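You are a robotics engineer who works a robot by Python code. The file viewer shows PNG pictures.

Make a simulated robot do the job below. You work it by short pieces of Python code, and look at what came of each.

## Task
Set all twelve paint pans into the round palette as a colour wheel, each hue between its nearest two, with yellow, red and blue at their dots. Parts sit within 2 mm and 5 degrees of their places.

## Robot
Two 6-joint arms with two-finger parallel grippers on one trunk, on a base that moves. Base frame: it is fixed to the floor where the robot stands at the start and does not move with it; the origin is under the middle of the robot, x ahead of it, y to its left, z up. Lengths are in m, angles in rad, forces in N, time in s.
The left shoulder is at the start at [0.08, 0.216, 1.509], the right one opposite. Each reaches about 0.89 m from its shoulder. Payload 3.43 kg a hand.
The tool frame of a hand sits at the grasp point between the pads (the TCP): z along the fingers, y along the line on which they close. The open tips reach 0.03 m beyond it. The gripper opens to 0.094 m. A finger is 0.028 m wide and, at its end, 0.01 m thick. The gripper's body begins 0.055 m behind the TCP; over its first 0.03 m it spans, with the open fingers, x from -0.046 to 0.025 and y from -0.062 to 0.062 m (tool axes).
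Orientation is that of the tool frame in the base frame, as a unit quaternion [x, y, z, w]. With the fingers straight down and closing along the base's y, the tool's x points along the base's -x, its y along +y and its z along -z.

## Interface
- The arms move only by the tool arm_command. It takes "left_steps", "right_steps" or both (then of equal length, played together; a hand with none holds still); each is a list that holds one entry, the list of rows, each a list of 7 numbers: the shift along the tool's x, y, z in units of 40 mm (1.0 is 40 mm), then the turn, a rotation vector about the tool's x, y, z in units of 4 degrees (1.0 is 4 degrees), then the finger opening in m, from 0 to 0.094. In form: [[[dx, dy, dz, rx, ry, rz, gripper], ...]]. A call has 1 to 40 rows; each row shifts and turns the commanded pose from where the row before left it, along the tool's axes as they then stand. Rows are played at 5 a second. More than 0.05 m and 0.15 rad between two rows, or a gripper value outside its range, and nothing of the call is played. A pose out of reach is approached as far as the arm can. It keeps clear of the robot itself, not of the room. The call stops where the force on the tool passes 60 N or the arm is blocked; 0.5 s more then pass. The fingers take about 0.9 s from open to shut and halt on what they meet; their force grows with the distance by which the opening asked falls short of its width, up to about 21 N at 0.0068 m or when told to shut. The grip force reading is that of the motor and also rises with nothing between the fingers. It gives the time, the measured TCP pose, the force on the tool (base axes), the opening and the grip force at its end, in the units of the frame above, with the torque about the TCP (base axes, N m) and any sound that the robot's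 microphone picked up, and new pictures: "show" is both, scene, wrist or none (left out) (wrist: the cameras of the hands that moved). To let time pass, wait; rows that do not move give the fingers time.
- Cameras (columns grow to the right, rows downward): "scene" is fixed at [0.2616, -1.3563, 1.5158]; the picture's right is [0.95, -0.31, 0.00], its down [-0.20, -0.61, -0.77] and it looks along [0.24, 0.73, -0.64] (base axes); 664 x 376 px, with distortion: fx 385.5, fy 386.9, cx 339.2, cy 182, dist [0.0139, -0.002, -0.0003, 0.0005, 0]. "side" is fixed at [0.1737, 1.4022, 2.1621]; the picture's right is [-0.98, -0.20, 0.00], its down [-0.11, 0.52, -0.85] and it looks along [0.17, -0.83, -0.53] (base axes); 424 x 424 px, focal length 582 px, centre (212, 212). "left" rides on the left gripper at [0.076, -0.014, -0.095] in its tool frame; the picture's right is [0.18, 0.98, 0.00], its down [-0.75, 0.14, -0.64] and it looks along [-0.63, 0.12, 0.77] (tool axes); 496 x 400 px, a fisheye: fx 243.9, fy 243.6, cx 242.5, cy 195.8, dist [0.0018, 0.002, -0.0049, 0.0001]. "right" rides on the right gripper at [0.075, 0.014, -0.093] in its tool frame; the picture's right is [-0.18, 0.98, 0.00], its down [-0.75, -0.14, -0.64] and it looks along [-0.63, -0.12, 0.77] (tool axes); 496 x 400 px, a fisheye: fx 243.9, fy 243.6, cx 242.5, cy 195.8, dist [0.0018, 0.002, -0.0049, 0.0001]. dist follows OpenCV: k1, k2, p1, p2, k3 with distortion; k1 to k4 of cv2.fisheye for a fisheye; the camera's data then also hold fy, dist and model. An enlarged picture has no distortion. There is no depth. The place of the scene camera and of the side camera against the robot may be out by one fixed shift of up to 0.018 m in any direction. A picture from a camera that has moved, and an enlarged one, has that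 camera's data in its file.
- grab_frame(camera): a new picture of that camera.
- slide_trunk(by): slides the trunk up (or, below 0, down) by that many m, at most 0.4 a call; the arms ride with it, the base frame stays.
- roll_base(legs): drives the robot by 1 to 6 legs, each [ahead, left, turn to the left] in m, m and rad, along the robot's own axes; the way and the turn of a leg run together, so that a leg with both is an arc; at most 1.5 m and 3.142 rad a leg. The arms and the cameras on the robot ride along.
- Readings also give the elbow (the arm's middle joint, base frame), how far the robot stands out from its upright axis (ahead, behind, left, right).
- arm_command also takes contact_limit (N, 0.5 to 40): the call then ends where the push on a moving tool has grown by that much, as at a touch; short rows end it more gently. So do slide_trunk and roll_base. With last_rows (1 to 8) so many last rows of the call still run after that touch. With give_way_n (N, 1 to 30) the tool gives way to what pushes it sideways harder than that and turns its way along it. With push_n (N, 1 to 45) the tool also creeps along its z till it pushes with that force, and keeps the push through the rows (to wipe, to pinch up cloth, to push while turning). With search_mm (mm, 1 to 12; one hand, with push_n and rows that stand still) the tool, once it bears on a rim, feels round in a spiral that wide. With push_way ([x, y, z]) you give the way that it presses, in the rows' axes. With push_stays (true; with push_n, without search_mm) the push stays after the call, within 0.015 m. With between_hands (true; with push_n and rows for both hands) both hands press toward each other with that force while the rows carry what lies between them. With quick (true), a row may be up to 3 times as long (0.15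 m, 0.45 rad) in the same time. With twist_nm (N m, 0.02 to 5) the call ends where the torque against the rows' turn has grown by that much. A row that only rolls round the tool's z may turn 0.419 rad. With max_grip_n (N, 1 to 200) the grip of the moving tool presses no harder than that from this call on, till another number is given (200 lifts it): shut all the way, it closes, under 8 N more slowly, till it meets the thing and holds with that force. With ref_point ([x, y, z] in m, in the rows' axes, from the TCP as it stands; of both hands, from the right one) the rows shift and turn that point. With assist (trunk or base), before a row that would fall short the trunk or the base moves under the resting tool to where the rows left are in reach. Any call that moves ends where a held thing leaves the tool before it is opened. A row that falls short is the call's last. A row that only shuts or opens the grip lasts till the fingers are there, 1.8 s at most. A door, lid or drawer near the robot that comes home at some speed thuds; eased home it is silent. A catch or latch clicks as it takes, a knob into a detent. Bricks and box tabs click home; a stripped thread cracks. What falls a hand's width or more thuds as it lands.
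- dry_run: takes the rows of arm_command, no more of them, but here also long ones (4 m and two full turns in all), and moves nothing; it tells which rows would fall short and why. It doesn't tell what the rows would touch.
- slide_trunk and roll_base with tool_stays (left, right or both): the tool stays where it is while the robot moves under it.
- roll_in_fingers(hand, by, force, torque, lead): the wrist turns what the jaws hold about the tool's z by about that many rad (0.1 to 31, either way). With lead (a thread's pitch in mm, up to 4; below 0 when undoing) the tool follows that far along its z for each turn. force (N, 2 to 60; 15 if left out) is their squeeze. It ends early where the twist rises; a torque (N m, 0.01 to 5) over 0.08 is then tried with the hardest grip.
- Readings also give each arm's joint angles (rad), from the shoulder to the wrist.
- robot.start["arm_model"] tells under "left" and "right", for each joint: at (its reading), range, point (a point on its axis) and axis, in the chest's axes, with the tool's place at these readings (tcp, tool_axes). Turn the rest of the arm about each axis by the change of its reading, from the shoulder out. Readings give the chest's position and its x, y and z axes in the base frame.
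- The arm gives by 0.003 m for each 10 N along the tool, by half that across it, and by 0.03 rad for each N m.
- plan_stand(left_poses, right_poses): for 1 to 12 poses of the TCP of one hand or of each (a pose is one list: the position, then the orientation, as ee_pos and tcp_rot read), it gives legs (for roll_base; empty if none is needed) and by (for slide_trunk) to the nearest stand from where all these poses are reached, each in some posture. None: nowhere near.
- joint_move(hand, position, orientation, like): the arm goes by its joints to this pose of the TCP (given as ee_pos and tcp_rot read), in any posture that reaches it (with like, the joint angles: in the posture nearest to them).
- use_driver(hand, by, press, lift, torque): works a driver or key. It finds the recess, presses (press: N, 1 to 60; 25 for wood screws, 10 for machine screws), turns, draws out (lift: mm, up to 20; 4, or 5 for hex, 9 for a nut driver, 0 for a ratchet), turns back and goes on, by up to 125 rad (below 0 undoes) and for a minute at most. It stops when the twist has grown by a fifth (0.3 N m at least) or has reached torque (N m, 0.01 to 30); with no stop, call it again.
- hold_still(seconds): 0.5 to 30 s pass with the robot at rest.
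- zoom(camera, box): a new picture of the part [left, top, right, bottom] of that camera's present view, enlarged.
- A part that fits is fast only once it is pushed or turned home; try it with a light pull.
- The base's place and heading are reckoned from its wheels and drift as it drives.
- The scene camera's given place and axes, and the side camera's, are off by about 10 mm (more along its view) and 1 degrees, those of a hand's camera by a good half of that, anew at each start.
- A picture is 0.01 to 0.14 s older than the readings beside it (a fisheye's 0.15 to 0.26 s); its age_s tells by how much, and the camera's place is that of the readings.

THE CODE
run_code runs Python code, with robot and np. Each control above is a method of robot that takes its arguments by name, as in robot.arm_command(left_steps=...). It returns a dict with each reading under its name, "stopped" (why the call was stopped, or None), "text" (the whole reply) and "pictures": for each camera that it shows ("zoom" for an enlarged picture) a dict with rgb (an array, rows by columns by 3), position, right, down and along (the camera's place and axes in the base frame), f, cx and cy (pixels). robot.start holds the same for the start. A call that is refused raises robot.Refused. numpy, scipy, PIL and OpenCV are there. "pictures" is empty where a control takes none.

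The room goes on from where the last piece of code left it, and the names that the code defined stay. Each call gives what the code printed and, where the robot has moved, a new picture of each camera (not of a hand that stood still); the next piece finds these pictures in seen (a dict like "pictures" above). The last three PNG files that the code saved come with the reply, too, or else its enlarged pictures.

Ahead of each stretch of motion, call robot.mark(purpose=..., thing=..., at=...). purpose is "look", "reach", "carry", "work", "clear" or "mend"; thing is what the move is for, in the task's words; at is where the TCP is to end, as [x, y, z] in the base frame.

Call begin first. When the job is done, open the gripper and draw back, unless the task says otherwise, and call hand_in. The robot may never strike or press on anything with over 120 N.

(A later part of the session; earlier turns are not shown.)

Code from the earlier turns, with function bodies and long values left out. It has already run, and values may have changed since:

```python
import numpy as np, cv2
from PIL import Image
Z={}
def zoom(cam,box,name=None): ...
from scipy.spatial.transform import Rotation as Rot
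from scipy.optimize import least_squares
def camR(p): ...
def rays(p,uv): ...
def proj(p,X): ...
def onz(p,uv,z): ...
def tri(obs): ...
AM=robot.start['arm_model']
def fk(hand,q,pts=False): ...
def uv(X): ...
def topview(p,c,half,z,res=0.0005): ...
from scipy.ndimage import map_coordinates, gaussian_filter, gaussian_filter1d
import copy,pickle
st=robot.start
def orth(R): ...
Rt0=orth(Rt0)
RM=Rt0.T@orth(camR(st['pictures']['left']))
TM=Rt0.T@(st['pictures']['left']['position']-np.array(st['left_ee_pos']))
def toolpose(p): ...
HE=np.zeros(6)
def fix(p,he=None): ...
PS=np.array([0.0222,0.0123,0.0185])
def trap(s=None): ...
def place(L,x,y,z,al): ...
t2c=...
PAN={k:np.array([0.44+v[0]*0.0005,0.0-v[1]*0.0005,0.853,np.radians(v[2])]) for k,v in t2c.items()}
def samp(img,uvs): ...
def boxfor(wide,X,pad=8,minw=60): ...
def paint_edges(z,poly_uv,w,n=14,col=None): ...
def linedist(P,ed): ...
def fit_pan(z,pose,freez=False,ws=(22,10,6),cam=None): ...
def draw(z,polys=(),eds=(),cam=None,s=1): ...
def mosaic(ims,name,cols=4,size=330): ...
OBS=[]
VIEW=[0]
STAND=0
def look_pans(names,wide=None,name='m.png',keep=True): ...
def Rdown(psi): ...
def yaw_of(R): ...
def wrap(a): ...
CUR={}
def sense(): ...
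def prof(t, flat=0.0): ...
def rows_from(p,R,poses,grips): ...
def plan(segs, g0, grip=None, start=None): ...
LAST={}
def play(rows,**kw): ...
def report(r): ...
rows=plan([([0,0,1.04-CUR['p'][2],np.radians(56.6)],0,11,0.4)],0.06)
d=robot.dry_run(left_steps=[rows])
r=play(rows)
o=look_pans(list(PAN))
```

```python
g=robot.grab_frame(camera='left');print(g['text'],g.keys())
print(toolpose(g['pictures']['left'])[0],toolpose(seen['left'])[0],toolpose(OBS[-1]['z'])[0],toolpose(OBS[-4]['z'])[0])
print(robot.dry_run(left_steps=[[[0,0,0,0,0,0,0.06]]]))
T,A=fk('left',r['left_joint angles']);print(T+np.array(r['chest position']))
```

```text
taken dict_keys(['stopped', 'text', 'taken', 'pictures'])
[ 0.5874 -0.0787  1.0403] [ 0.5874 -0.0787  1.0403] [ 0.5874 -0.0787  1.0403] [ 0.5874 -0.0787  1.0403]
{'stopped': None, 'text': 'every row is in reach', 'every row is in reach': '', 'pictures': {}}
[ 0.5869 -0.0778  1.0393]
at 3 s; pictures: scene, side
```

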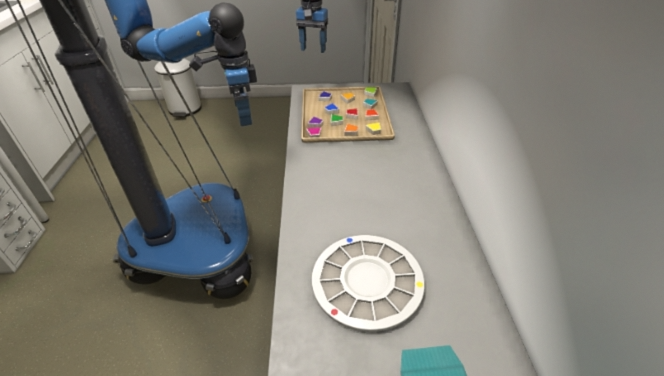

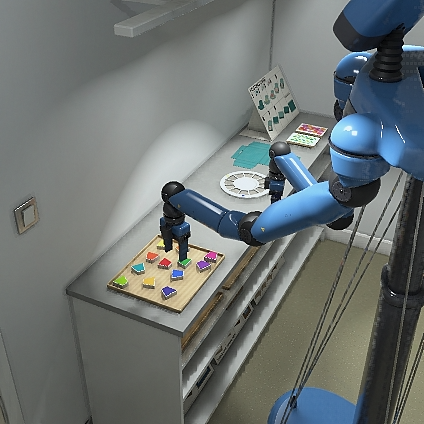

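```python
TM=np.array([0.076,-0.0138,-0.095])
VP={}
def readpose(r,w):
    pc,Rc=toolpose(w);pe=np.array(r['left_ee_pos']);Re=Rot.from_quat(r['left_tcp_rot']).as_matrix()
    T,A=fk('left',r['left_joint angles']);C=orth(np.array(r['chest axes']).T)
    pf=C@T+np.array(r['chest position']);Rf=orth(C@A)
    return dict(pc=pc,Rc=Rc,pe=pe,Re=Re,pf=pf,Rf=Rf,p=(pc+pe+pf)/3,R=orth(Rc+0.5*Re+Rf))
VP[1]=readpose(robot.start,robot.start['pictures']['left']);VP[2]=readpose(r,g['pictures']['left'])
def leg_to(cur,tgt):
    dth=wrap(tgt[2]-cur[2]);c,s=np.cos(cur[2]),np.sin(cur[2])
    d=np.array([[c,s],[-s,c]])@(np.array(tgt[:2])-cur[:2])
    if abs(dth)<1e-4: return [float(d[0]),float(d[1]),0.0]
    V=np.array([[np.sin(dth),-(1-np.cos(dth))],[1-np.cos(dth),np.sin(dth)]])/dth
    a=np.linalg.solve(V,d);return [float(a[0]),float(a[1]),float(dth)]
def xy(u,v): return np.array([0.9666*u+0.2562*v,-0.2562*u+0.9666*v])
print({k:uv(PAN[k][:3]) for k in ['lime','teal','amber']})
leg=leg_to(np.array(r['robot x, y, heading']),[*xy(0.135,-0.33),-0.905]);print(leg)
robot.mark(purpose='reach',thing='lime (yellow-green) paint pan',at=[0.587,-0.078,1.04])
r=robot.roll_base(legs=[leg],tool_stays='left');print(r['text']);report(r)
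```

```text
{'lime': array([[0.7869, 0.1007]]), 'teal': array([[0.7736, 0.0126]]), 'amber': array([[0.7039, 0.0613]])}
[0.20120323068940127, -0.30664364250675524, -0.907]
clock: 10.3
left_ee_pos: [0.591, -0.0578, 1.0403]
left_tcp_rot: [-0.483, 0.876, 0.001, -0.002]
left_wrist_force: [0.5, 0.3, 0.4]
left_ft_torque: [0.01, -0.01, -0.02]
left_grip_width: 0.06
left_finger_force: 0.0
left_joint angles: [1.471, 0.108, 0.0, 1.873, -0.002, -1.986, 0.424]
left_elbow: [0.3333, -0.2262, 1.1503]
right_ee_pos: [-0.093, -0.8453, 1.0348]
right_tcp_rot: [0.43, 0.903, -0.001, 0.0]
right_wrist_force: [0.1, -0.3, -0.5]
right_ft_torque: [0.0, 0.0, -0.02]
right_grip_width: 0.0937
right_finger_force: 0.1
right_joint angles: [0.782, -0.096, 0.0, 2.089, 0.0, -1.993, -0.782]
right_elbow: [-0.0632, -0.5401, 1.1452]
trunk travel left (down, up): [-0.84, 0.0]
robot x, y, heading: [0.0553, -0.3448, -0.891]
stands out: [0.352, 0.383, 0.644, 0.494]
chest position: [0.0542, -0.3421, 1.5087]
chest axes: [[0.6306, -0.7761, -0.0004], [0.7761, 0.6306, -0.0002], [0.0004, -0.0002, 1.0]]
t 10.3 stopped None | p [ 0.5897 -0.0572  1.0398] yaw 57.8 lean [-0.23 -0.06] | F [0.5, 0.3, 0.4] w 0.06 gf 0.0 | q [1.471, 0.108, 0.0, 1.873, -0.002, -1.986, 0.424] chest [0.0542, -0.3421, 1.5087]
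at 10 s; pictures: scene, right, left, side
```

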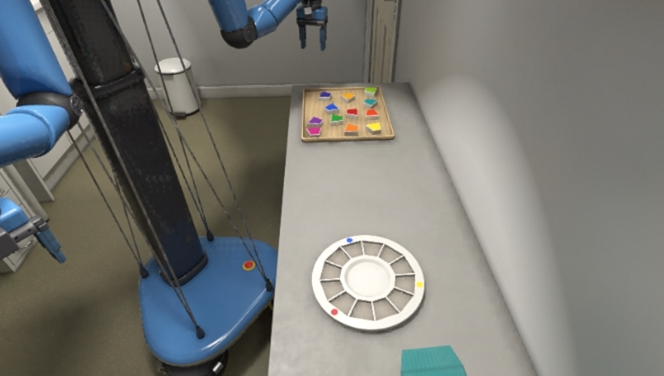

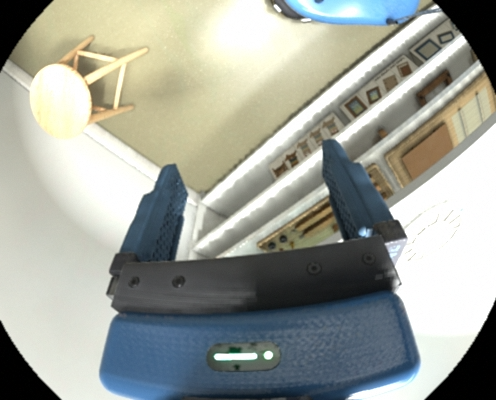

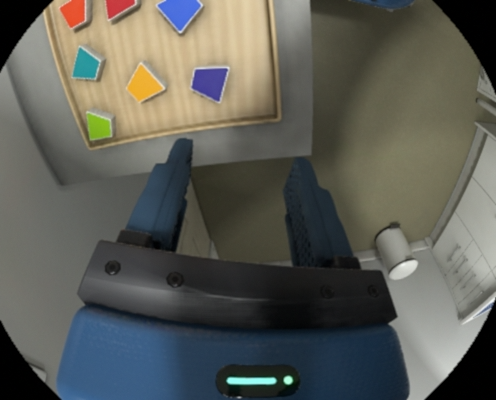

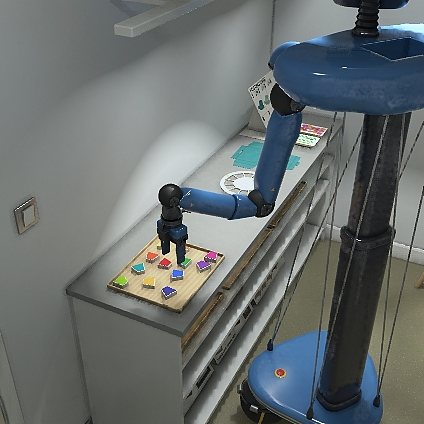

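```python
STAND=1
def seg_init(wide,k,pose,col=None,rad=0.03):
    # shift the guess to the nearest patch of strong colour
    cam=fix(wide);res=0.001
    tv=topview(cam,pose[:2],0.05,pose[2],res).astype(float)
    return tv
o=look_pans(['indigo','amber','lime','teal'],keep=True);VP[VIEW[0]]=readpose(r,CUR['wide'])
zoom('side',[215,320,335,424],'a');zoom('scene',[190,220,330,376],'b')
```

```text
indigo [ 0.6204 -0.0828  0.853 ] 142.6 d mm [-0.9  5. ] [14, 14, 14, 14] 0.56 1499.5
amber [ 0.6835 -0.0694  0.853 ] 194.4 d mm [-12.6  51.7] [0, 0, 0, 0] 99 1257.0
lime [ 0.7849 -0.098   0.853 ] -32.6 d mm [-1.5  6.3] [14, 14, 14, 14] 0.76 1140.7
teal [ 0.7506 -0.1797  0.853 ] -51.0 d mm [-0.4  6.3] [14, 14, 14, 14] 0.59 778.7
at 10 s; pictures: m.png, a.png, b.png
```

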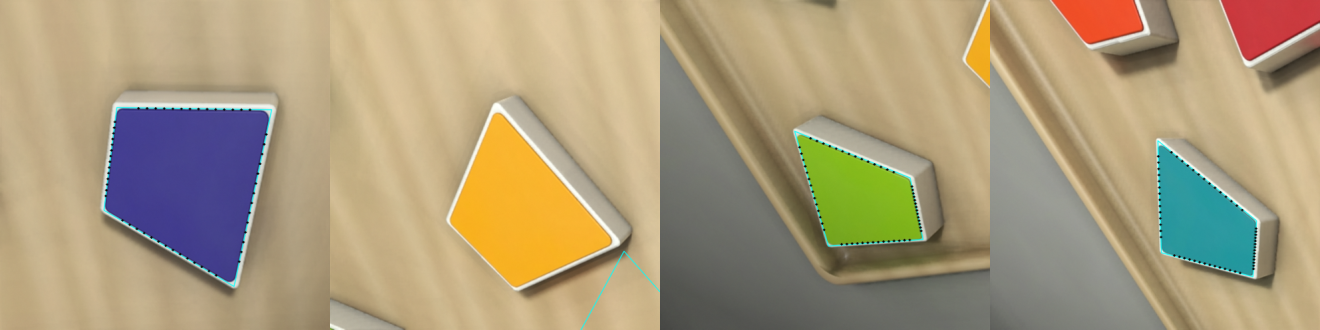

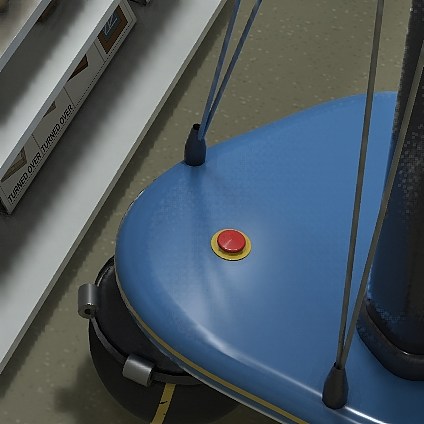

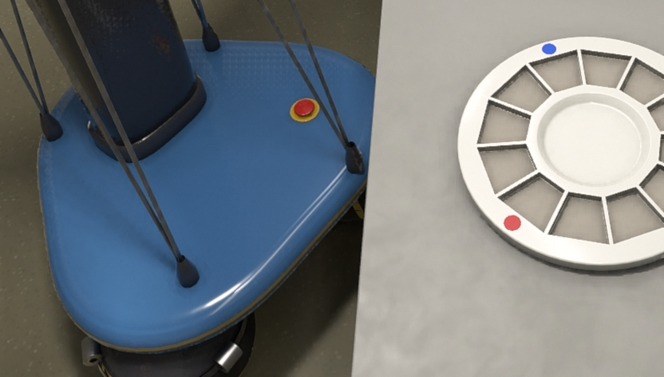

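```python
COL={}
for ob in OBS:
    if ob['k'] not in COL:
        c=ob['ed'][:,1:].mean(0).astype(int);COL[ob['k']]=np.median(ob['z']['rgb'][c[1]-15:c[1]+15,c[0]-15:c[0]+15].reshape(-1,3),0)
print(COL)
def seg_shift(z,k,pose,cam=None):
    cam=fix(z) if cam is None else cam
    res=0.0005;half=0.05
    tv=topview(cam,pose[:2],half,pose[2],res).astype(float)
    c=COL[k]/np.linalg.norm(COL[k]);n=np.linalg.norm(tv,axis=2)
    m=((tv@c)/np.maximum(n,1)>np.cos(np.radians(8)))&(n>0.5*np.linalg.norm(COL[k]))
    nl,lab,stt,cen=cv2.connectedComponentsWithStats(m.astype(np.uint8))
    if nl<2: return pose
    i=1+np.argmax(stt[1:,4]);a,b,d=PS;area=(a+b)*2*d/res**2
    if not 0.85<stt[i,4]/area<1.2: return pose
    off=d*(a-b)/(3*(a+b));q=np.array(pose,float)
    q[0]=pose[0]-half+cen[i,0]*res-off*np.cos(pose[3]);q[1]=pose[1]+half-cen[i,1]*res-off*np.sin(pose[3])
    return q
def look_pans(names,wide=None,name='m.png',keep=True,newview=True):
    wide=CUR['wide'] if wide is None else wide
    if newview: VIEW[0]+=1;VP[VIEW[0]]=readpose(LAST,wide)
    ims=[];out={}
    for k in names:
        X=place(trap(),*PAN[k]);u=proj(fix(wide),X)
        if u[:,0].min()<4 or u[:,0].max()>492 or u[:,1].min()<4 or u[:,1].max()>396: continue
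        if np.hypot(u[:,0]-243,u[:,1]-196).max()>262: continue
        z=zoom('left',boxfor(wide,X,pad=10))
        pose,ed,rms=fit_pan(z,seg_shift(z,k,PAN[k]),ws=(14,8,6))
        cnt=[int((ed[:,0]==e).sum()) for e in range(4)]
        print(k,pose[:3],round(np.degrees(pose[3]),1),'d mm',((pose-PAN[k])[:2]*1000).round(1),cnt,round(rms,2),z['f'])
        ims.append(draw(z,[place(trap(),*pose)],[ed]))
        if rms<4 and min(cnt)>=4:
            out[k]=pose
            if keep: OBS.append(dict(kind='pan',k=k,z=z,ed=ed,view=VIEW[0],stand=STAND))
    if ims: mosaic(ims,name,cols=min(4,len(ims)),size=330 if len(ims)>2 else 496)
    return out
PAN0=copy.deepcopy(PAN)
for k in PAN: PAN[k][:2]+=[-0.001,0.006]
LAST.clear();LAST.update(r)
o.update(look_pans(['amber'],newview=False));PAN.update(o)
def here():
    v=readpose(LAST,CUR['wide']);return v['p'],v['R']
p,R=here();print(p,np.degrees(yaw_of(R)),np.degrees(R[:2,2]))
psi=yaw_of(R);tg=PAN['lime']
rows=plan([([tg[0]-p[0],tg[1]-p[1],0,wrap(tg[3]+np.pi/2-psi)],0,8,0.3)],0.06,start=(p,Rdown(psi)))
print(robot.dry_run(left_steps=[rows])['text'])
robot.mark(purpose='reach',thing='lime (yellow-green) paint pan',at=[float(tg[0]),float(tg[1]),1.04])
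r=play(rows);print(here()[0])
o=look_pans(list(PAN))
```

```text
{'indigo': array([ 74.,  70., 150.]), 'amber': array([241., 174.,  40.]), 'lime': array([135., 189.,  34.]), 'blue': array([ 68., 104., 217.]), 'red': array([191.,  54.,  59.]), 'verm': array([233.,  80.,  44.]), 'green': array([ 69., 167.,  81.]), 'violet': array([136.,  87., 168.]), 'magenta': array([225.,  89., 163.]), 'orange': array([255., 157.,  66.]), 'yellow': array([250., 238.,  56.]), 'teal': array([ 39., 145., 152.])}
amber [ 0.6952 -0.1152  0.853 ] 194.3 d mm [ 0.1 -0.1] [14, 14, 14, 14] 0.51 1299.4
[ 0.5901 -0.0577  1.0401] 57.752672125869715 [-0.2697 -0.057 ]
rows 8 max step 0.0383 0.001
every row is in reach
t 12.2 stopped None | p [ 0.7857 -0.0997  1.0396] yaw 57.28 lean [-0.17 -0.14] | F [0.9, 0.0, 0.0] w 0.06 gf 0.1 | q [1.206, 0.557, 0.0, 1.208, 0.002, -1.77, 0.684] chest [0.054, -0.3416, 1.5089]
[ 0.7853 -0.0997  1.0402]
indigo [ 0.631  -0.0853  0.853 ] 142.4 d mm [10.6 -2.5] [6, 14, 14, 14] 0.47 1026.8
amber [ 0.7062 -0.1179  0.853 ] 194.0 d mm [11.  -2.7] [14, 14, 14, 14] 0.48 1118.7
lime [ 0.797  -0.1005  0.853 ] -32.9 d mm [12.1 -2.6] [14, 14, 14, 14] 0.46 1626.0
at 12 s; pictures: scene, left, side, m.png
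```

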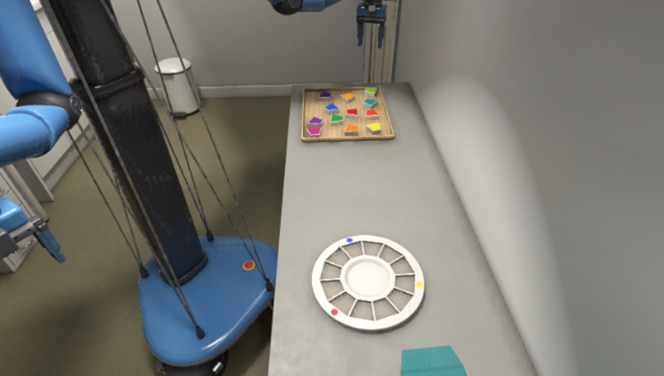

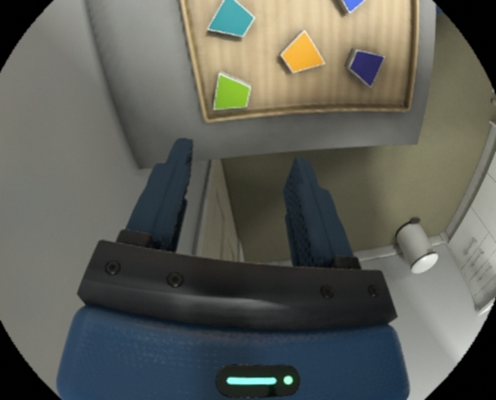

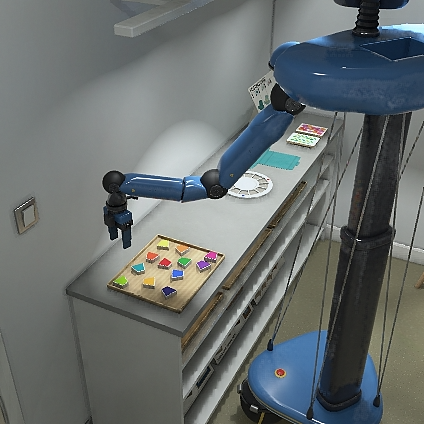

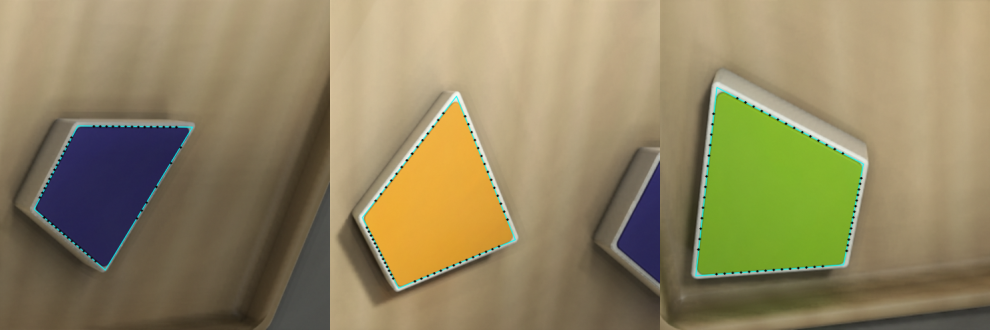

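```python
def camof(z,p,R,he):
    Rc=R@RM;q=dict(z);q['position']=p+R@TM+Rc@he[:3]
    q['right'],q['down'],q['along']=(Rc@Rot.from_rotvec(he[3:]).as_matrix()).T
    return q
def planar(X,s,c=np.array([0.6,-0.4])):
    # world (stand 0) -> a later stand's reckoned frame
    X=np.array(X,float);cs,sn=np.cos(s[2]),np.sin(s[2]);d=X[...,:2]-c
    X[...,:2]=c+np.stack([cs*d[...,0]-sn*d[...,1],sn*d[...,0]+cs*d[...,1]],-1)+s[:2]
    return X
BA={}
def run_ba(verbose=True):
    obs=[o for o in OBS if o['kind']=='pan']
    names=sorted({o['k'] for o in obs});views=sorted({o['view'] for o in obs});stands=sorted({o['stand'] for o in obs}-{0})
    spec=[('he',np.zeros(6),[.005]*3+[.009]*3),('z',[0.84],[.1]),('ps',[0.0232,0.0128,0.0193],[.01]*3)]
    spec+=[(k,PAN0[k][[0,1,3]],[.1,.1,1]) for k in names]+[(('s',s),np.zeros(3),[.03,.03,.03]) for s in stands]+[(('v',v),np.zeros(6),[.00035]*3+[.0015]*3) for v in views]
    idx={};x0=[];sg=[];xi=[]
    for n,m,s in spec: idx[n]=slice(len(x0),len(x0)+len(m));x0+=list(m);sg+=list(s);xi+=list(BA.get(n,m))
    x0,sg,xi=map(np.array,(x0,sg,xi))
    def res(x,split=False):
        out=[]
        for o in obs:
            v=VP[o['view']];dv=x[idx[('v',o['view'])]]
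            cam=camof(o['z'],v['p']+dv[:3],Rot.from_rotvec(dv[3:]).as_matrix()@v['R'],x[idx['he']])
            a=x[idx[o['k']]];X=place(trap(x[idx['ps']]),a[0],a[1],x[idx['z']][0],a[2])
            if o['stand']: X=planar(X,x[idx[('s',o['stand'])]])
            out.append(linedist(proj(cam,X),o['ed'])/1.2)
        return out if split else np.concatenate(out+[(x-x0)/sg])
    r=least_squares(res,xi,x_scale=np.minimum(sg,0.003));x=r.x
    cov=np.linalg.inv(r.jac.T@r.jac);sd=np.sqrt(np.diag(cov))
    for n in idx: BA[n]=x[idx[n]].copy()
    if verbose:
        for n in idx:
            if n in('he','z','ps') or isinstance(n,tuple): print(n,(x[idx[n]]*1000).round(2),(sd[idx[n]]*1000).round(2))
        print([round(1.2*np.sqrt(np.mean(e**2)),2) for e in res(x,True)])
    return x
run_ba()
def pan_now(k):
    a=BA[k];s=BA[('s',STAND)];X=planar([a[0],a[1],BA['z'][0]],s);return np.array([*X,a[2]+s[2]])
for k in PAN: print(k,pan_now(k))
```

```text
he [  0.57  -5.01  -4.21 -10.4   -3.89  -0.6 ] [0.68 3.27 3.85 1.33 2.17 2.45]
z [839.49] [5.07]
ps [23.26 12.81 19.5 ] [0.07 0.05 0.06]
('s', 1) [1.52 5.21 5.91] [0.73 0.58 1.54]
('v', 1) [-0.02  0.03  0.39 -0.77 -0.77  2.63] [0.35 0.35 0.28 1.18 1.24 1.1 ]
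('v', 2) [ 0.02 -0.03  0.42  0.51  0.62 -2.61] [0.35 0.35 0.26 1.19 1.07 1.1 ]
('v', 3) [ 0.15 -0.05  0.07 -0.01 -1.3   0.58] [0.34 0.34 0.26 1.19 1.09 1.09]
('v', 4) [-0.15  0.05 -0.88 -0.44  1.52 -0.65] [0.34 0.34 0.28 1.43 1.23 1.09]
[np.float64(0.19), np.float64(0.3), np.float64(0.13), np.float64(0.14), np.float64(0.13), np.float64(0.12), np.float64(0.1), np.float64(0.1), np.float64(0.19), np.float64(0.08), np.float64(0.12), np.float64(0.32), np.float64(0.24), np.float64(0.15), np.float64(0.16), np.float64(0.17), np.float64(0.14), np.float64(0.15), np.float64(0.17), np.float64(0.22), np.float64(0.15), np.float64(0.44)]
indigo [ 0.6233 -0.0845  0.8395  2.4864]
amber [ 0.7021 -0.1187  0.8395  3.3863]
lime [ 0.7974 -0.1006  0.8395 -0.5762]
blue [ 0.6132 -0.1829  0.8395  0.2207]
teal [ 0.7602 -0.1867  0.8395 -0.8974]
red [ 0.6733 -0.2355  0.8395 -0.3271]
verm [ 0.7363 -0.263   0.8395 -1.7958]
green [ 0.6101 -0.2603  0.8395  2.7984]
violet [ 0.5371 -0.2546  0.8395  2.4226]
magenta [ 0.5142 -0.3158  0.8395  1.3752]
orange [ 0.6369 -0.3358  0.8395  2.6288]
yellow [ 0.7121 -0.3531  0.8395  1.564 ]
at 12 s; pictures: none, as the robot has not moved
```

```python
HE=BA['he'].copy();PS=BA['ps'].copy()
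for k in PAN: PAN[k]=pan_now(k)
fa=zoom('left',[140,120,220,200],'fa');fb=zoom('left',[265,140,345,220],'fb')
def tcam(z,he=None): return camof(z,np.zeros(3),np.eye(3),HE if he is None else he)
for z,sg in((fa,-1),(fb,1)):
    print(proj(tcam(z),[[0.014,sg*0.03,0.03],[-0.014,sg*0.03,0.03],[0.014,sg*0.04,0.03]]))
Image.fromarray(np.hstack([cv2.resize(z['rgb'],None,fx=1.5,fy=1.5,interpolation=cv2.INTER_CUBIC) for z in(fa,fb)])).save('f.png')
import os
os.remove('fa.png');os.remove('fb.png')
```

```text
[[351.9793 150.7123]
 [339.0054 368.122 ]
 [252.6635 134.2594]]
[[173.0999 119.0791]
 [ 96.9819 320.9543]
 [263.417  134.0413]]
at 12 s; pictures: f.png
```

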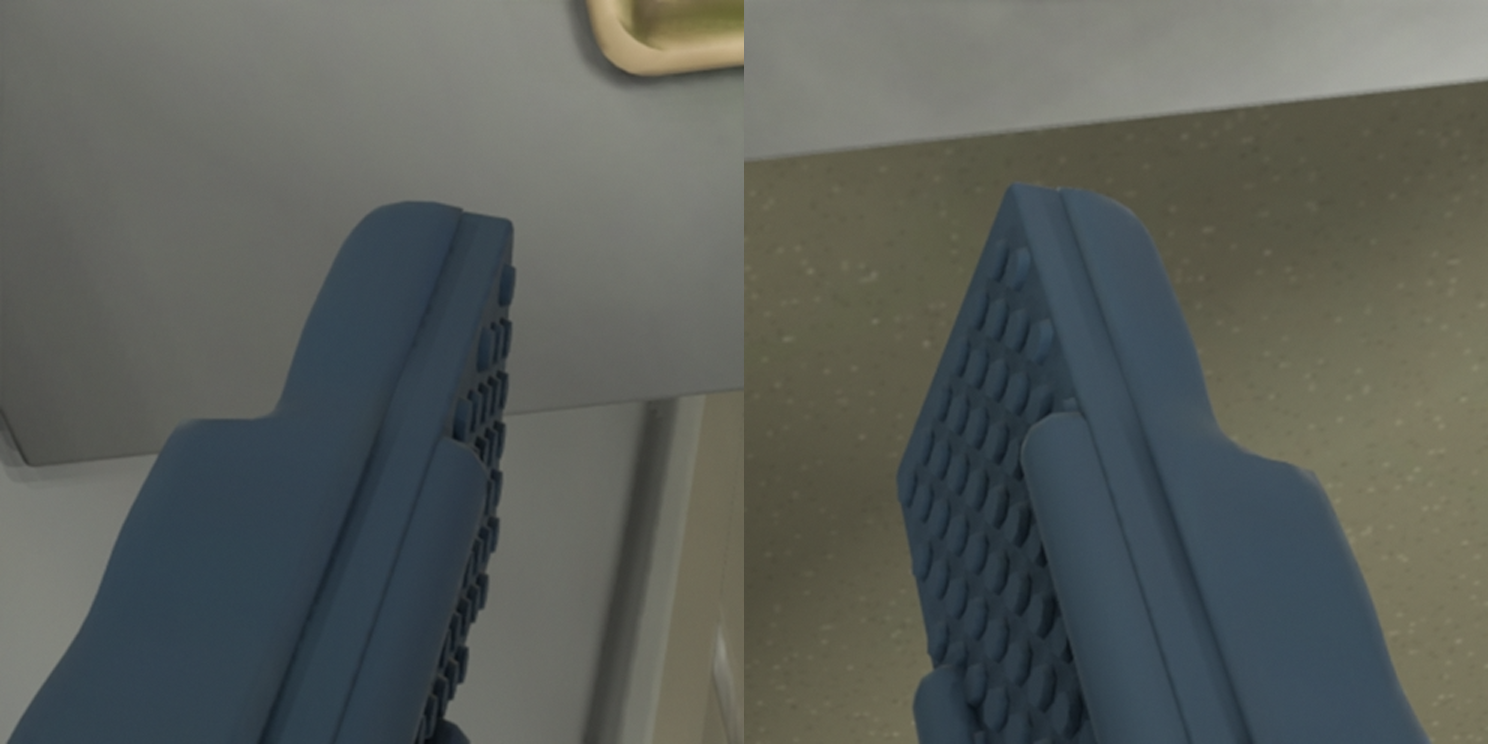

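```python
# wide picture at the start (opening 0.0937) for a second baseline
w0=robot.start['pictures']['left']
zv=[o for o in OBS if o['view']==1 and o['k']=='verm'][0]['z']
im=np.hstack([cv2.resize(w0['rgb'][125:165,140:180],None,fx=12,fy=12,interpolation=cv2.INTER_CUBIC),cv2.resize(w0['rgb'][150:190,305:345],None,fx=12,fy=12,interpolation=cv2.INTER_CUBIC)])
Image.fromarray(im).save('f.png')
for z,u,zz in((fa,(341.3,146.7),0.03),(fb,(179.3,121.3),0.03),(fb,(102,323),0.03)):
    print(onz(tcam(z),u,zz),onz(tcam(z),u,zz+0.003))
print(proj(tcam(w0),[[0.014,-0.0478,0.03],[0.014,0.0478,0.03]]))
# all views of the lime corner, as top views at the pan's top
ims=[]
for ob in OBS:
    if ob['k']=='lime':
        v=VP[ob['view']];dv=BA[('v',ob['view'])];cam=camof(ob['z'],v['p']+dv[:3],Rot.from_rotvec(dv[3:]).as_matrix()@v['R'],HE)
        c=PAN['lime'][:2] if ob['stand'] else BA['lime'][:2]
        ims.append(topview(cam,c,0.055,PAN['lime'][2],0.0002))
mosaic([ims[0],ims[1],ims[3]],'m.png',3,550)
```

```text
[[ 0.0143 -0.0311  0.03  ]] [[ 0.0126 -0.0315  0.033 ]]
[[0.0139 0.0307 0.03  ]] [[0.0122 0.0318 0.033 ]]
[[-0.0142  0.0307  0.03  ]] [[-0.0165  0.0318  0.033 ]]
[[165.6383 136.6194]
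 [321.0937 161.7619]]
at 12 s; pictures: f.png, m.png
```

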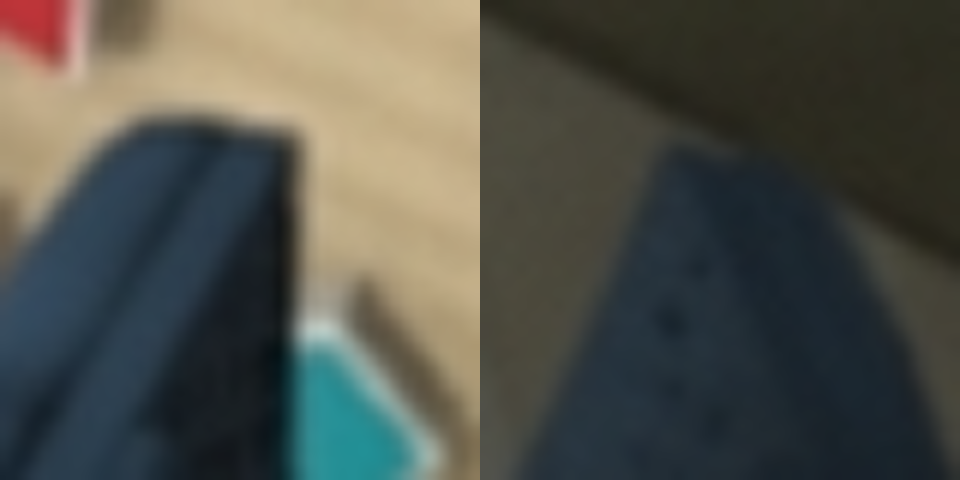

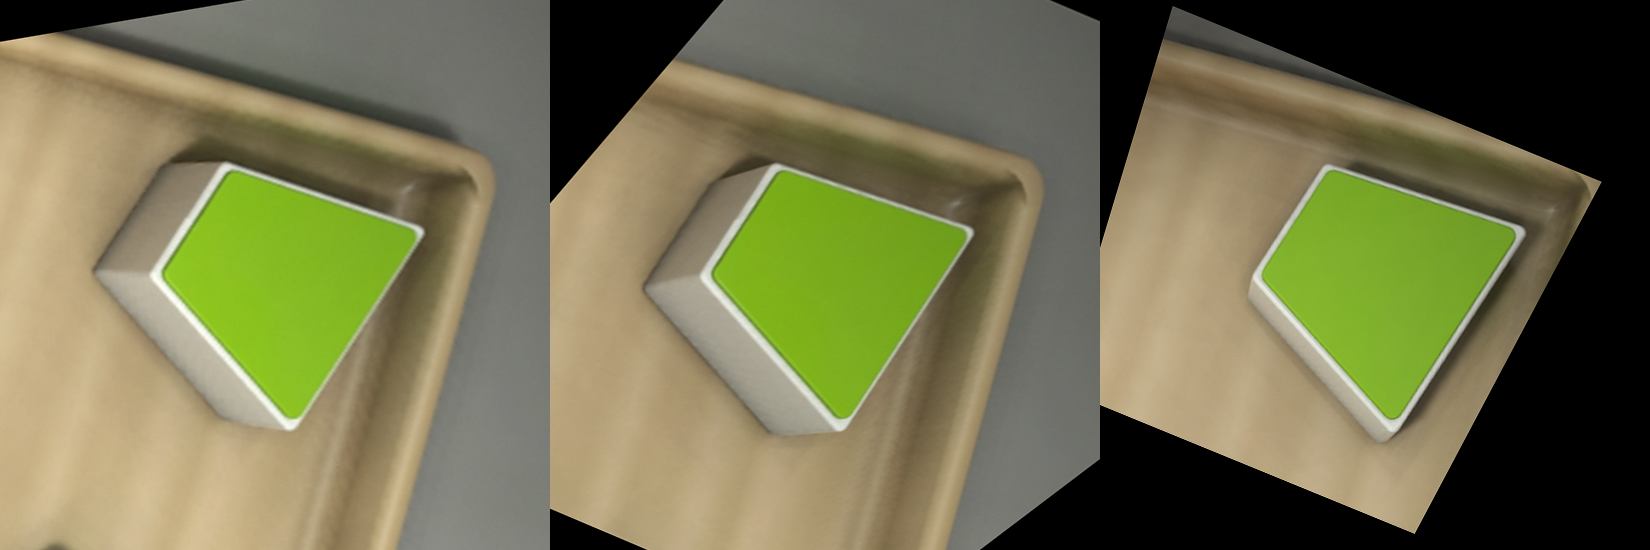

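```python
def vcam(z,view):
    v=VP[view];dv=BA.get(('v',view),np.zeros(6))
    return camof(z,v['p']+dv[:3],Rot.from_rotvec(dv[3:]).as_matrix()@v['R'],HE)
zr=zoom('left',[180,50,262,132])
L={o['view']:o for o in OBS if o['k']=='lime'}
# profiles across the east rim, at the pan-top plane, along the counter's u axis
import matplotlib
```

```text
Traceback (most recent call last):
  File "code16", line 8, in <module>
    import matplotlib
ModuleNotFoundError: No module named 'matplotlib'
at 12 s; pictures: 058_zoom.png
```

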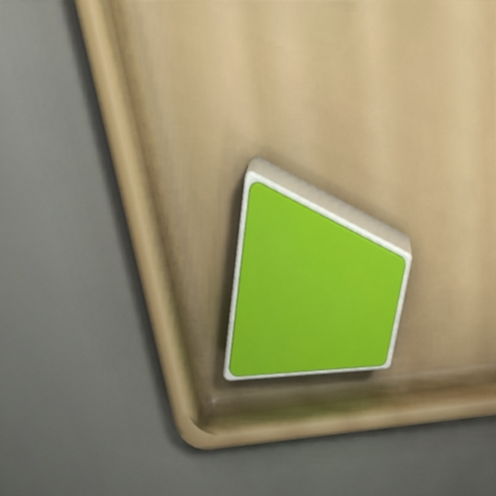

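```python
rowsim=[]
for view,z,c in((1,L[1]['z'],BA['lime'][:2]),(4,zr,PAN['lime'][:2])):
    cam=vcam(z,view);ims=[]
    for dz in(-0.002,-0.006,-0.010,-0.018):
        t=topview(cam,c+np.array([0.01,0]),0.04,PAN['lime'][2]+dz,0.0002).copy()
        for x in range(0,400,50): t[::4,x]=(0,255,255);t[x,::4]=(0,255,255)
        ims.append(t)
    rowsim.append(np.hstack(ims))
Image.fromarray(np.vstack(rowsim)).save('m.png')
```

```text
at 12 s; pictures: m.png
```

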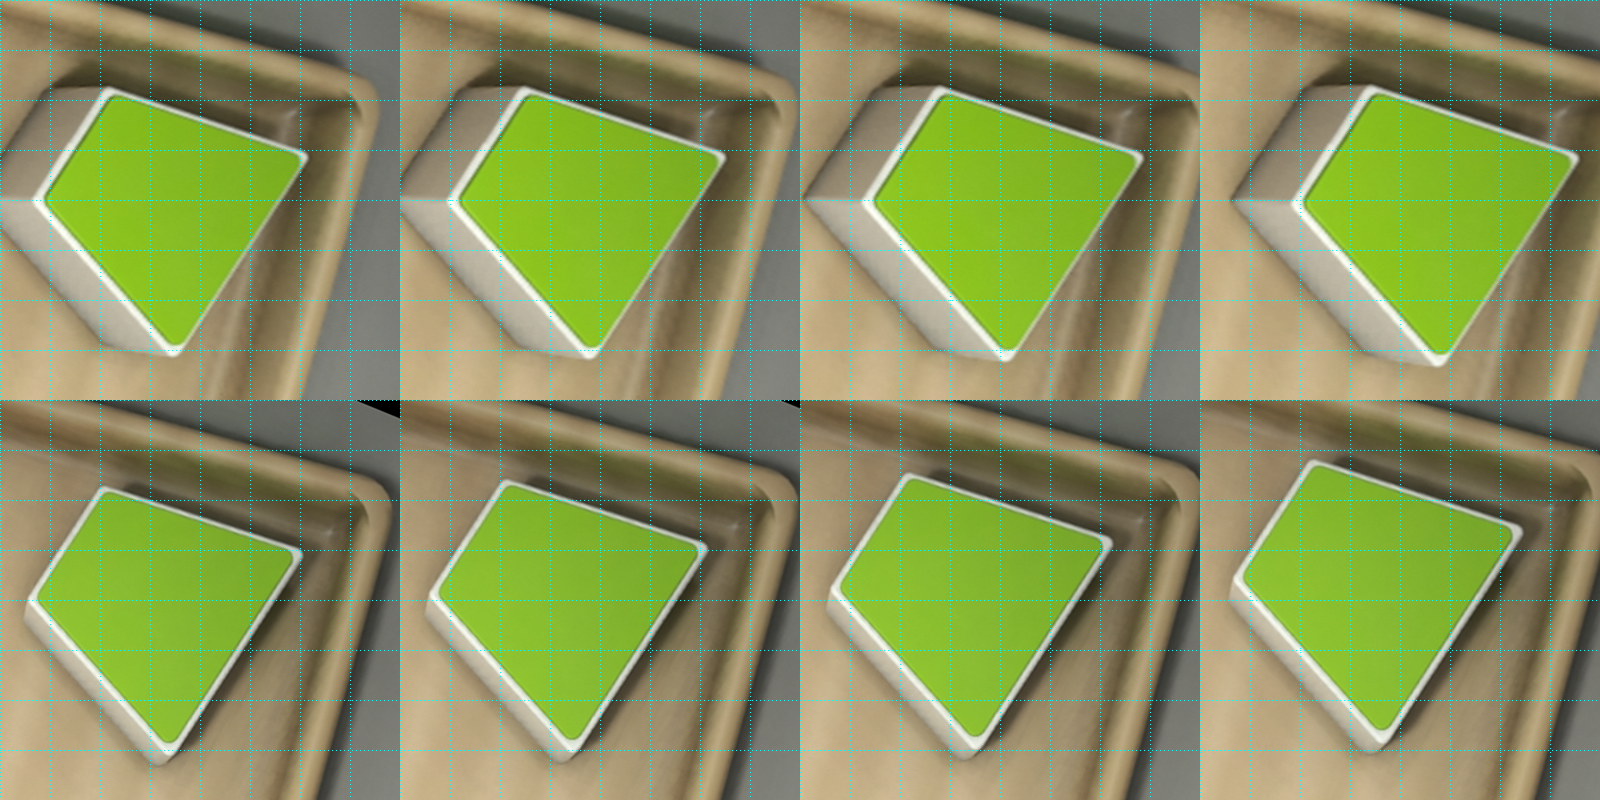

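```python
pa=zoom('scene',[330,228,400,268],'pa');pb=zoom('scene',[360,255,430,295],'pb')
Image.fromarray(np.vstack([cv2.resize(z['rgb'],None,fx=2,fy=2,interpolation=cv2.INTER_CUBIC) for z in(pa,pb)])).save('f.png')
os.remove('pa.png');os.remove('pb.png');print(pa['f'],pb['f'])
```

```text
3643.5 3643.5
at 12 s; pictures: f.png
```

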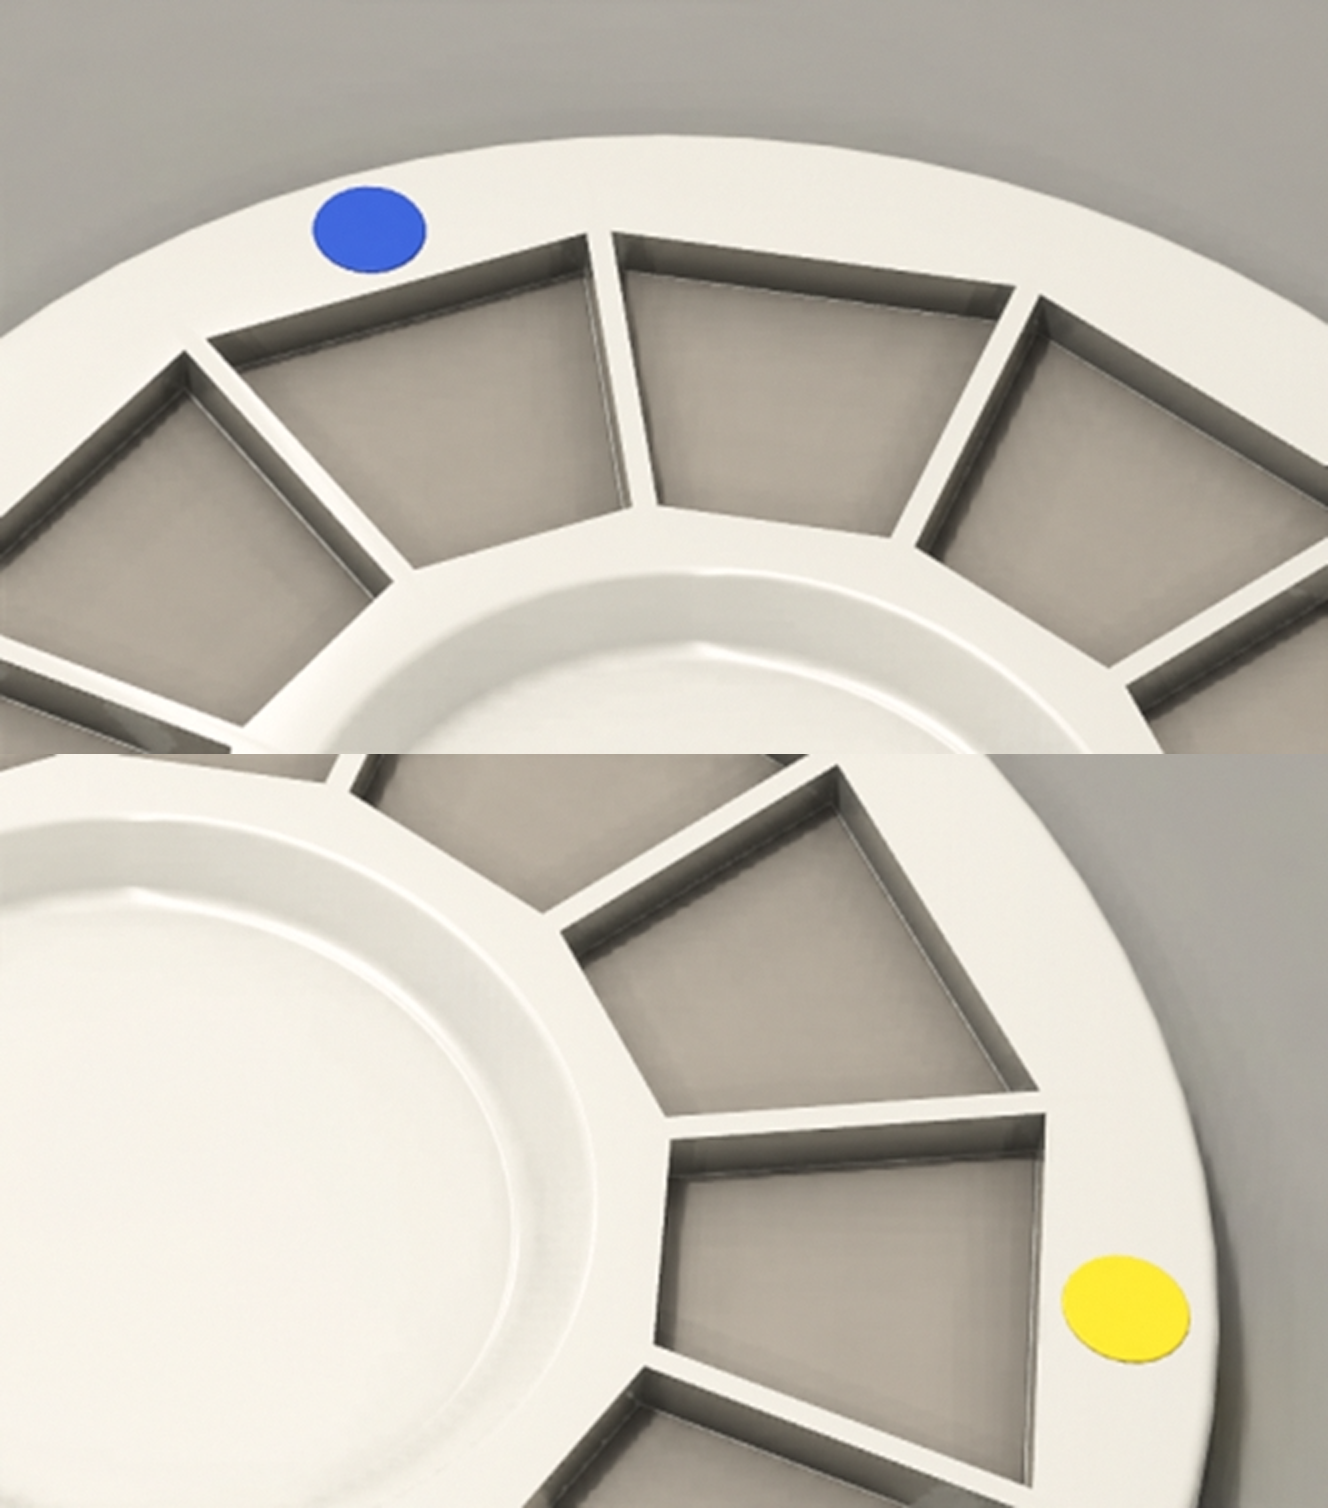

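```python
T15=np.tan(np.radians(15));C15=np.cos(np.radians(15))
def well_local(ws):
    ai,ao,t=ws;h=t/2/C15
    return np.array([[ao,-(ao*T15-h),0],[ao,ao*T15-h,0],[ai,ai*T15-h,0],[ai,-(ai*T15-h),0]])
def well_poly(pal,i,ws): return place(well_local(ws),pal[0],pal[1],pal[2],pal[3]+i*np.pi/6)
ORDER=['blue','indigo','violet','magenta','red','verm','orange','amber','yellow','lime','green','teal']  # anticlockwise from the blue dot
def well_edges(z,P,w,n=10,mask=None,img=None,mind=14):
    img=gaussian_filter(z['rgb'].astype(float).mean(2),0.8) if img is None else img
    H,W=img.shape;c=P.mean(0);out=[];t=np.arange(-w-3,w+3.01,0.25)
    for e in range(4):
        a,b=P[e],P[(e+1)%4];d=(b-a)/np.linalg.norm(b-a);nn=np.array([d[1],-d[0]])
        if nn@(a-c)<0: nn=-nn
        for f in np.linspace(0.1,0.9,n):
            p0=a+(b-a)*f;uvs=p0+t[:,None]*nn
            if uvs.min()<2 or uvs[:,0].max()>W-3 or uvs[:,1].max()>H-3: continue
            if mask is not None and mask[uvs[:,1].astype(int),uvs[:,0].astype(int)].any(): continue
            pr=np.mean([map_coordinates(img,[uvs[:,1]+s*d[1],uvs[:,0]+s*d[0]],order=1,mode='nearest') for s in(-1.5,0,1.5)],0)
            g=np.gradient(gaussian_filter1d(pr,2));gi=g[12:-12]
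            # the outermost strong rise is the rim of the well
            cand=[j for j in range(1,len(gi)-1) if gi[j]>=gi[j-1] and gi[j]>gi[j+1] and gi[j]>0.5*gi.max()]
            if not cand: continue
            j=cand[-1]+12
            if pr[min(j+12,len(pr)-1)]-pr[j-12]<mind: continue
            den=g[j-1]-2*g[j]+g[j+1];dj=0.5*(g[j-1]-g[j+1])/den if den else 0
            out.append((e,*(p0+(t[j]+0.25*dj)*nn)))
    return np.array(out).reshape(-1,3)
zp=Z['s_pal'];zp2=zoom('scene',[308,230,430,336])
pal=np.array([0.476,-0.9,0.84,np.radians(91)]);WS=np.array([0.057,0.0995,0.003])
for w in(6,4,3):
    eds=[well_edges(zp2,proj(zp2,well_poly(pal,i,WS)),w) for i in range(12)]
    def res(x):
        c=dict(zp2);Rr=Rot.from_rotvec([x[6],x[7],0]).as_matrix();c0=np.array([x[0],x[1],0.84])
        return np.concatenate([linedist(proj(c,(well_poly([x[0],x[1],0.84,x[2]],i,x[3:6])-c0)@Rr.T+c0),eds[i]) for i in range(12)])
    rr=least_squares(res,[pal[0],pal[1],pal[3],*WS,0,0],loss='soft_l1',f_scale=0.4,x_scale=0.001);x=rr.x
    pal[[0,1,3]]=x[:3];WS=x[3:6];print(x,np.degrees(x[2]),np.sqrt(np.mean(res(x)**2)),len(res(x)))
Image.fromarray(draw(zp2,[well_poly(pal,i,WS) for i in range(12)],eds,cam=zp2,s=2)).save('m.png')
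```

```text
[ 0.4759 -0.8988  1.5969  0.0575  0.0988  0.0032  0.0046 -0.0024] 91.4971916316915 0.0719516580475053 480
[ 0.4759 -0.8988  1.597   0.0575  0.0988  0.0032  0.0047 -0.0024] 91.49868530711865 0.07408693460549429 480
[ 0.4759 -0.8988  1.597   0.0575  0.0988  0.0032  0.0047 -0.0023] 91.49869384598122 0.07410347939391526 480
at 12 s; pictures: m.png
```

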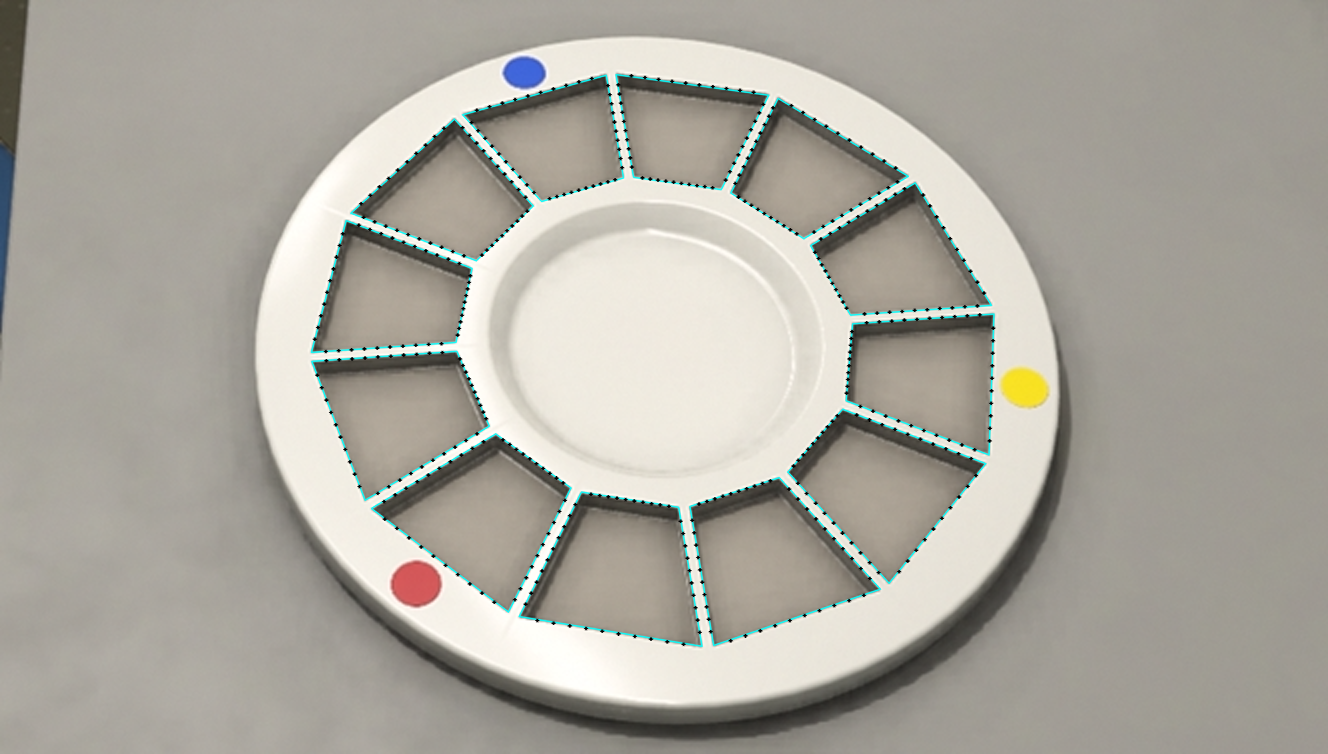

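```python
palS=pal.copy();WS_scene=WS.copy()
robot.mark(purpose='reach',thing='lime (yellow-green) paint pan',at=[0.786,-0.1,0.888])
r=robot.slide_trunk(by=-0.152);LAST.clear();LAST.update(r);report(r);print(here()[0])
o=look_pans(list(PAN))
run_ba()
```

```text
t 14.6 stopped None | p [ 0.7848 -0.1008  0.8878] yaw 57.28 lean [-0.04 -0.14] | F [0.3, 0.3, -0.7] w 0.06 gf 0.0 | q [1.206, 0.555, 0.0, 1.211, 0.002, -1.77, 0.682] chest [0.0537, -0.3411, 1.3564]
[ 0.7851 -0.0999  0.888 ]
indigo [ 0.6213 -0.0851  0.8395] 142.4 d mm [-2.1 -0.5] [0, 14, 14, 14] 0.16 496.1
amber [ 0.6861 -0.062   0.8395] 193.7 d mm [-16.   56.7] [0, 0, 0, 0] 99 750.9
lime [ 0.7974 -0.1006  0.8395] -33.0 d mm [0. 0.] [0, 0, 0, 0] 99 1387.1
he [  0.57  -5.01  -4.21 -10.4   -3.89  -0.6 ] [0.68 3.27 3.85 1.33 2.17 2.45]
z [839.49] [5.07]
ps [23.26 12.81 19.5 ] [0.07 0.05 0.06]
('s', 1) [1.52 5.21 5.91] [0.73 0.58 1.54]
('v', 1) [-0.02  0.03  0.39 -0.77 -0.77  2.63] [0.35 0.35 0.28 1.18 1.24 1.1 ]
('v', 2) [ 0.02 -0.03  0.42  0.51  0.62 -2.61] [0.35 0.35 0.26 1.19 1.07 1.1 ]
('v', 3) [ 0.15 -0.05  0.07 -0.01 -1.3   0.58] [0.34 0.34 0.26 1.19 1.09 1.09]
('v', 4) [-0.15  0.05 -0.88 -0.44  1.52 -0.65] [0.34 0.34 0.28 1.43 1.23 1.09]
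[np.float64(0.19), np.float64(0.3), np.float64(0.13), np.float64(0.14), np.float64(0.13), np.float64(0.12), np.float64(0.1), np.float64(0.1), np.float64(0.19), np.float64(0.08), np.float64(0.12), np.float64(0.32), np.float64(0.24), np.float64(0.15), np.float64(0.16), np.float64(0.17), np.float64(0.14), np.float64(0.15), np.float64(0.17), np.float64(0.22), np.float64(0.15), np.float64(0.44)]
at 15 s; pictures: scene, right, left, side, m.png
```

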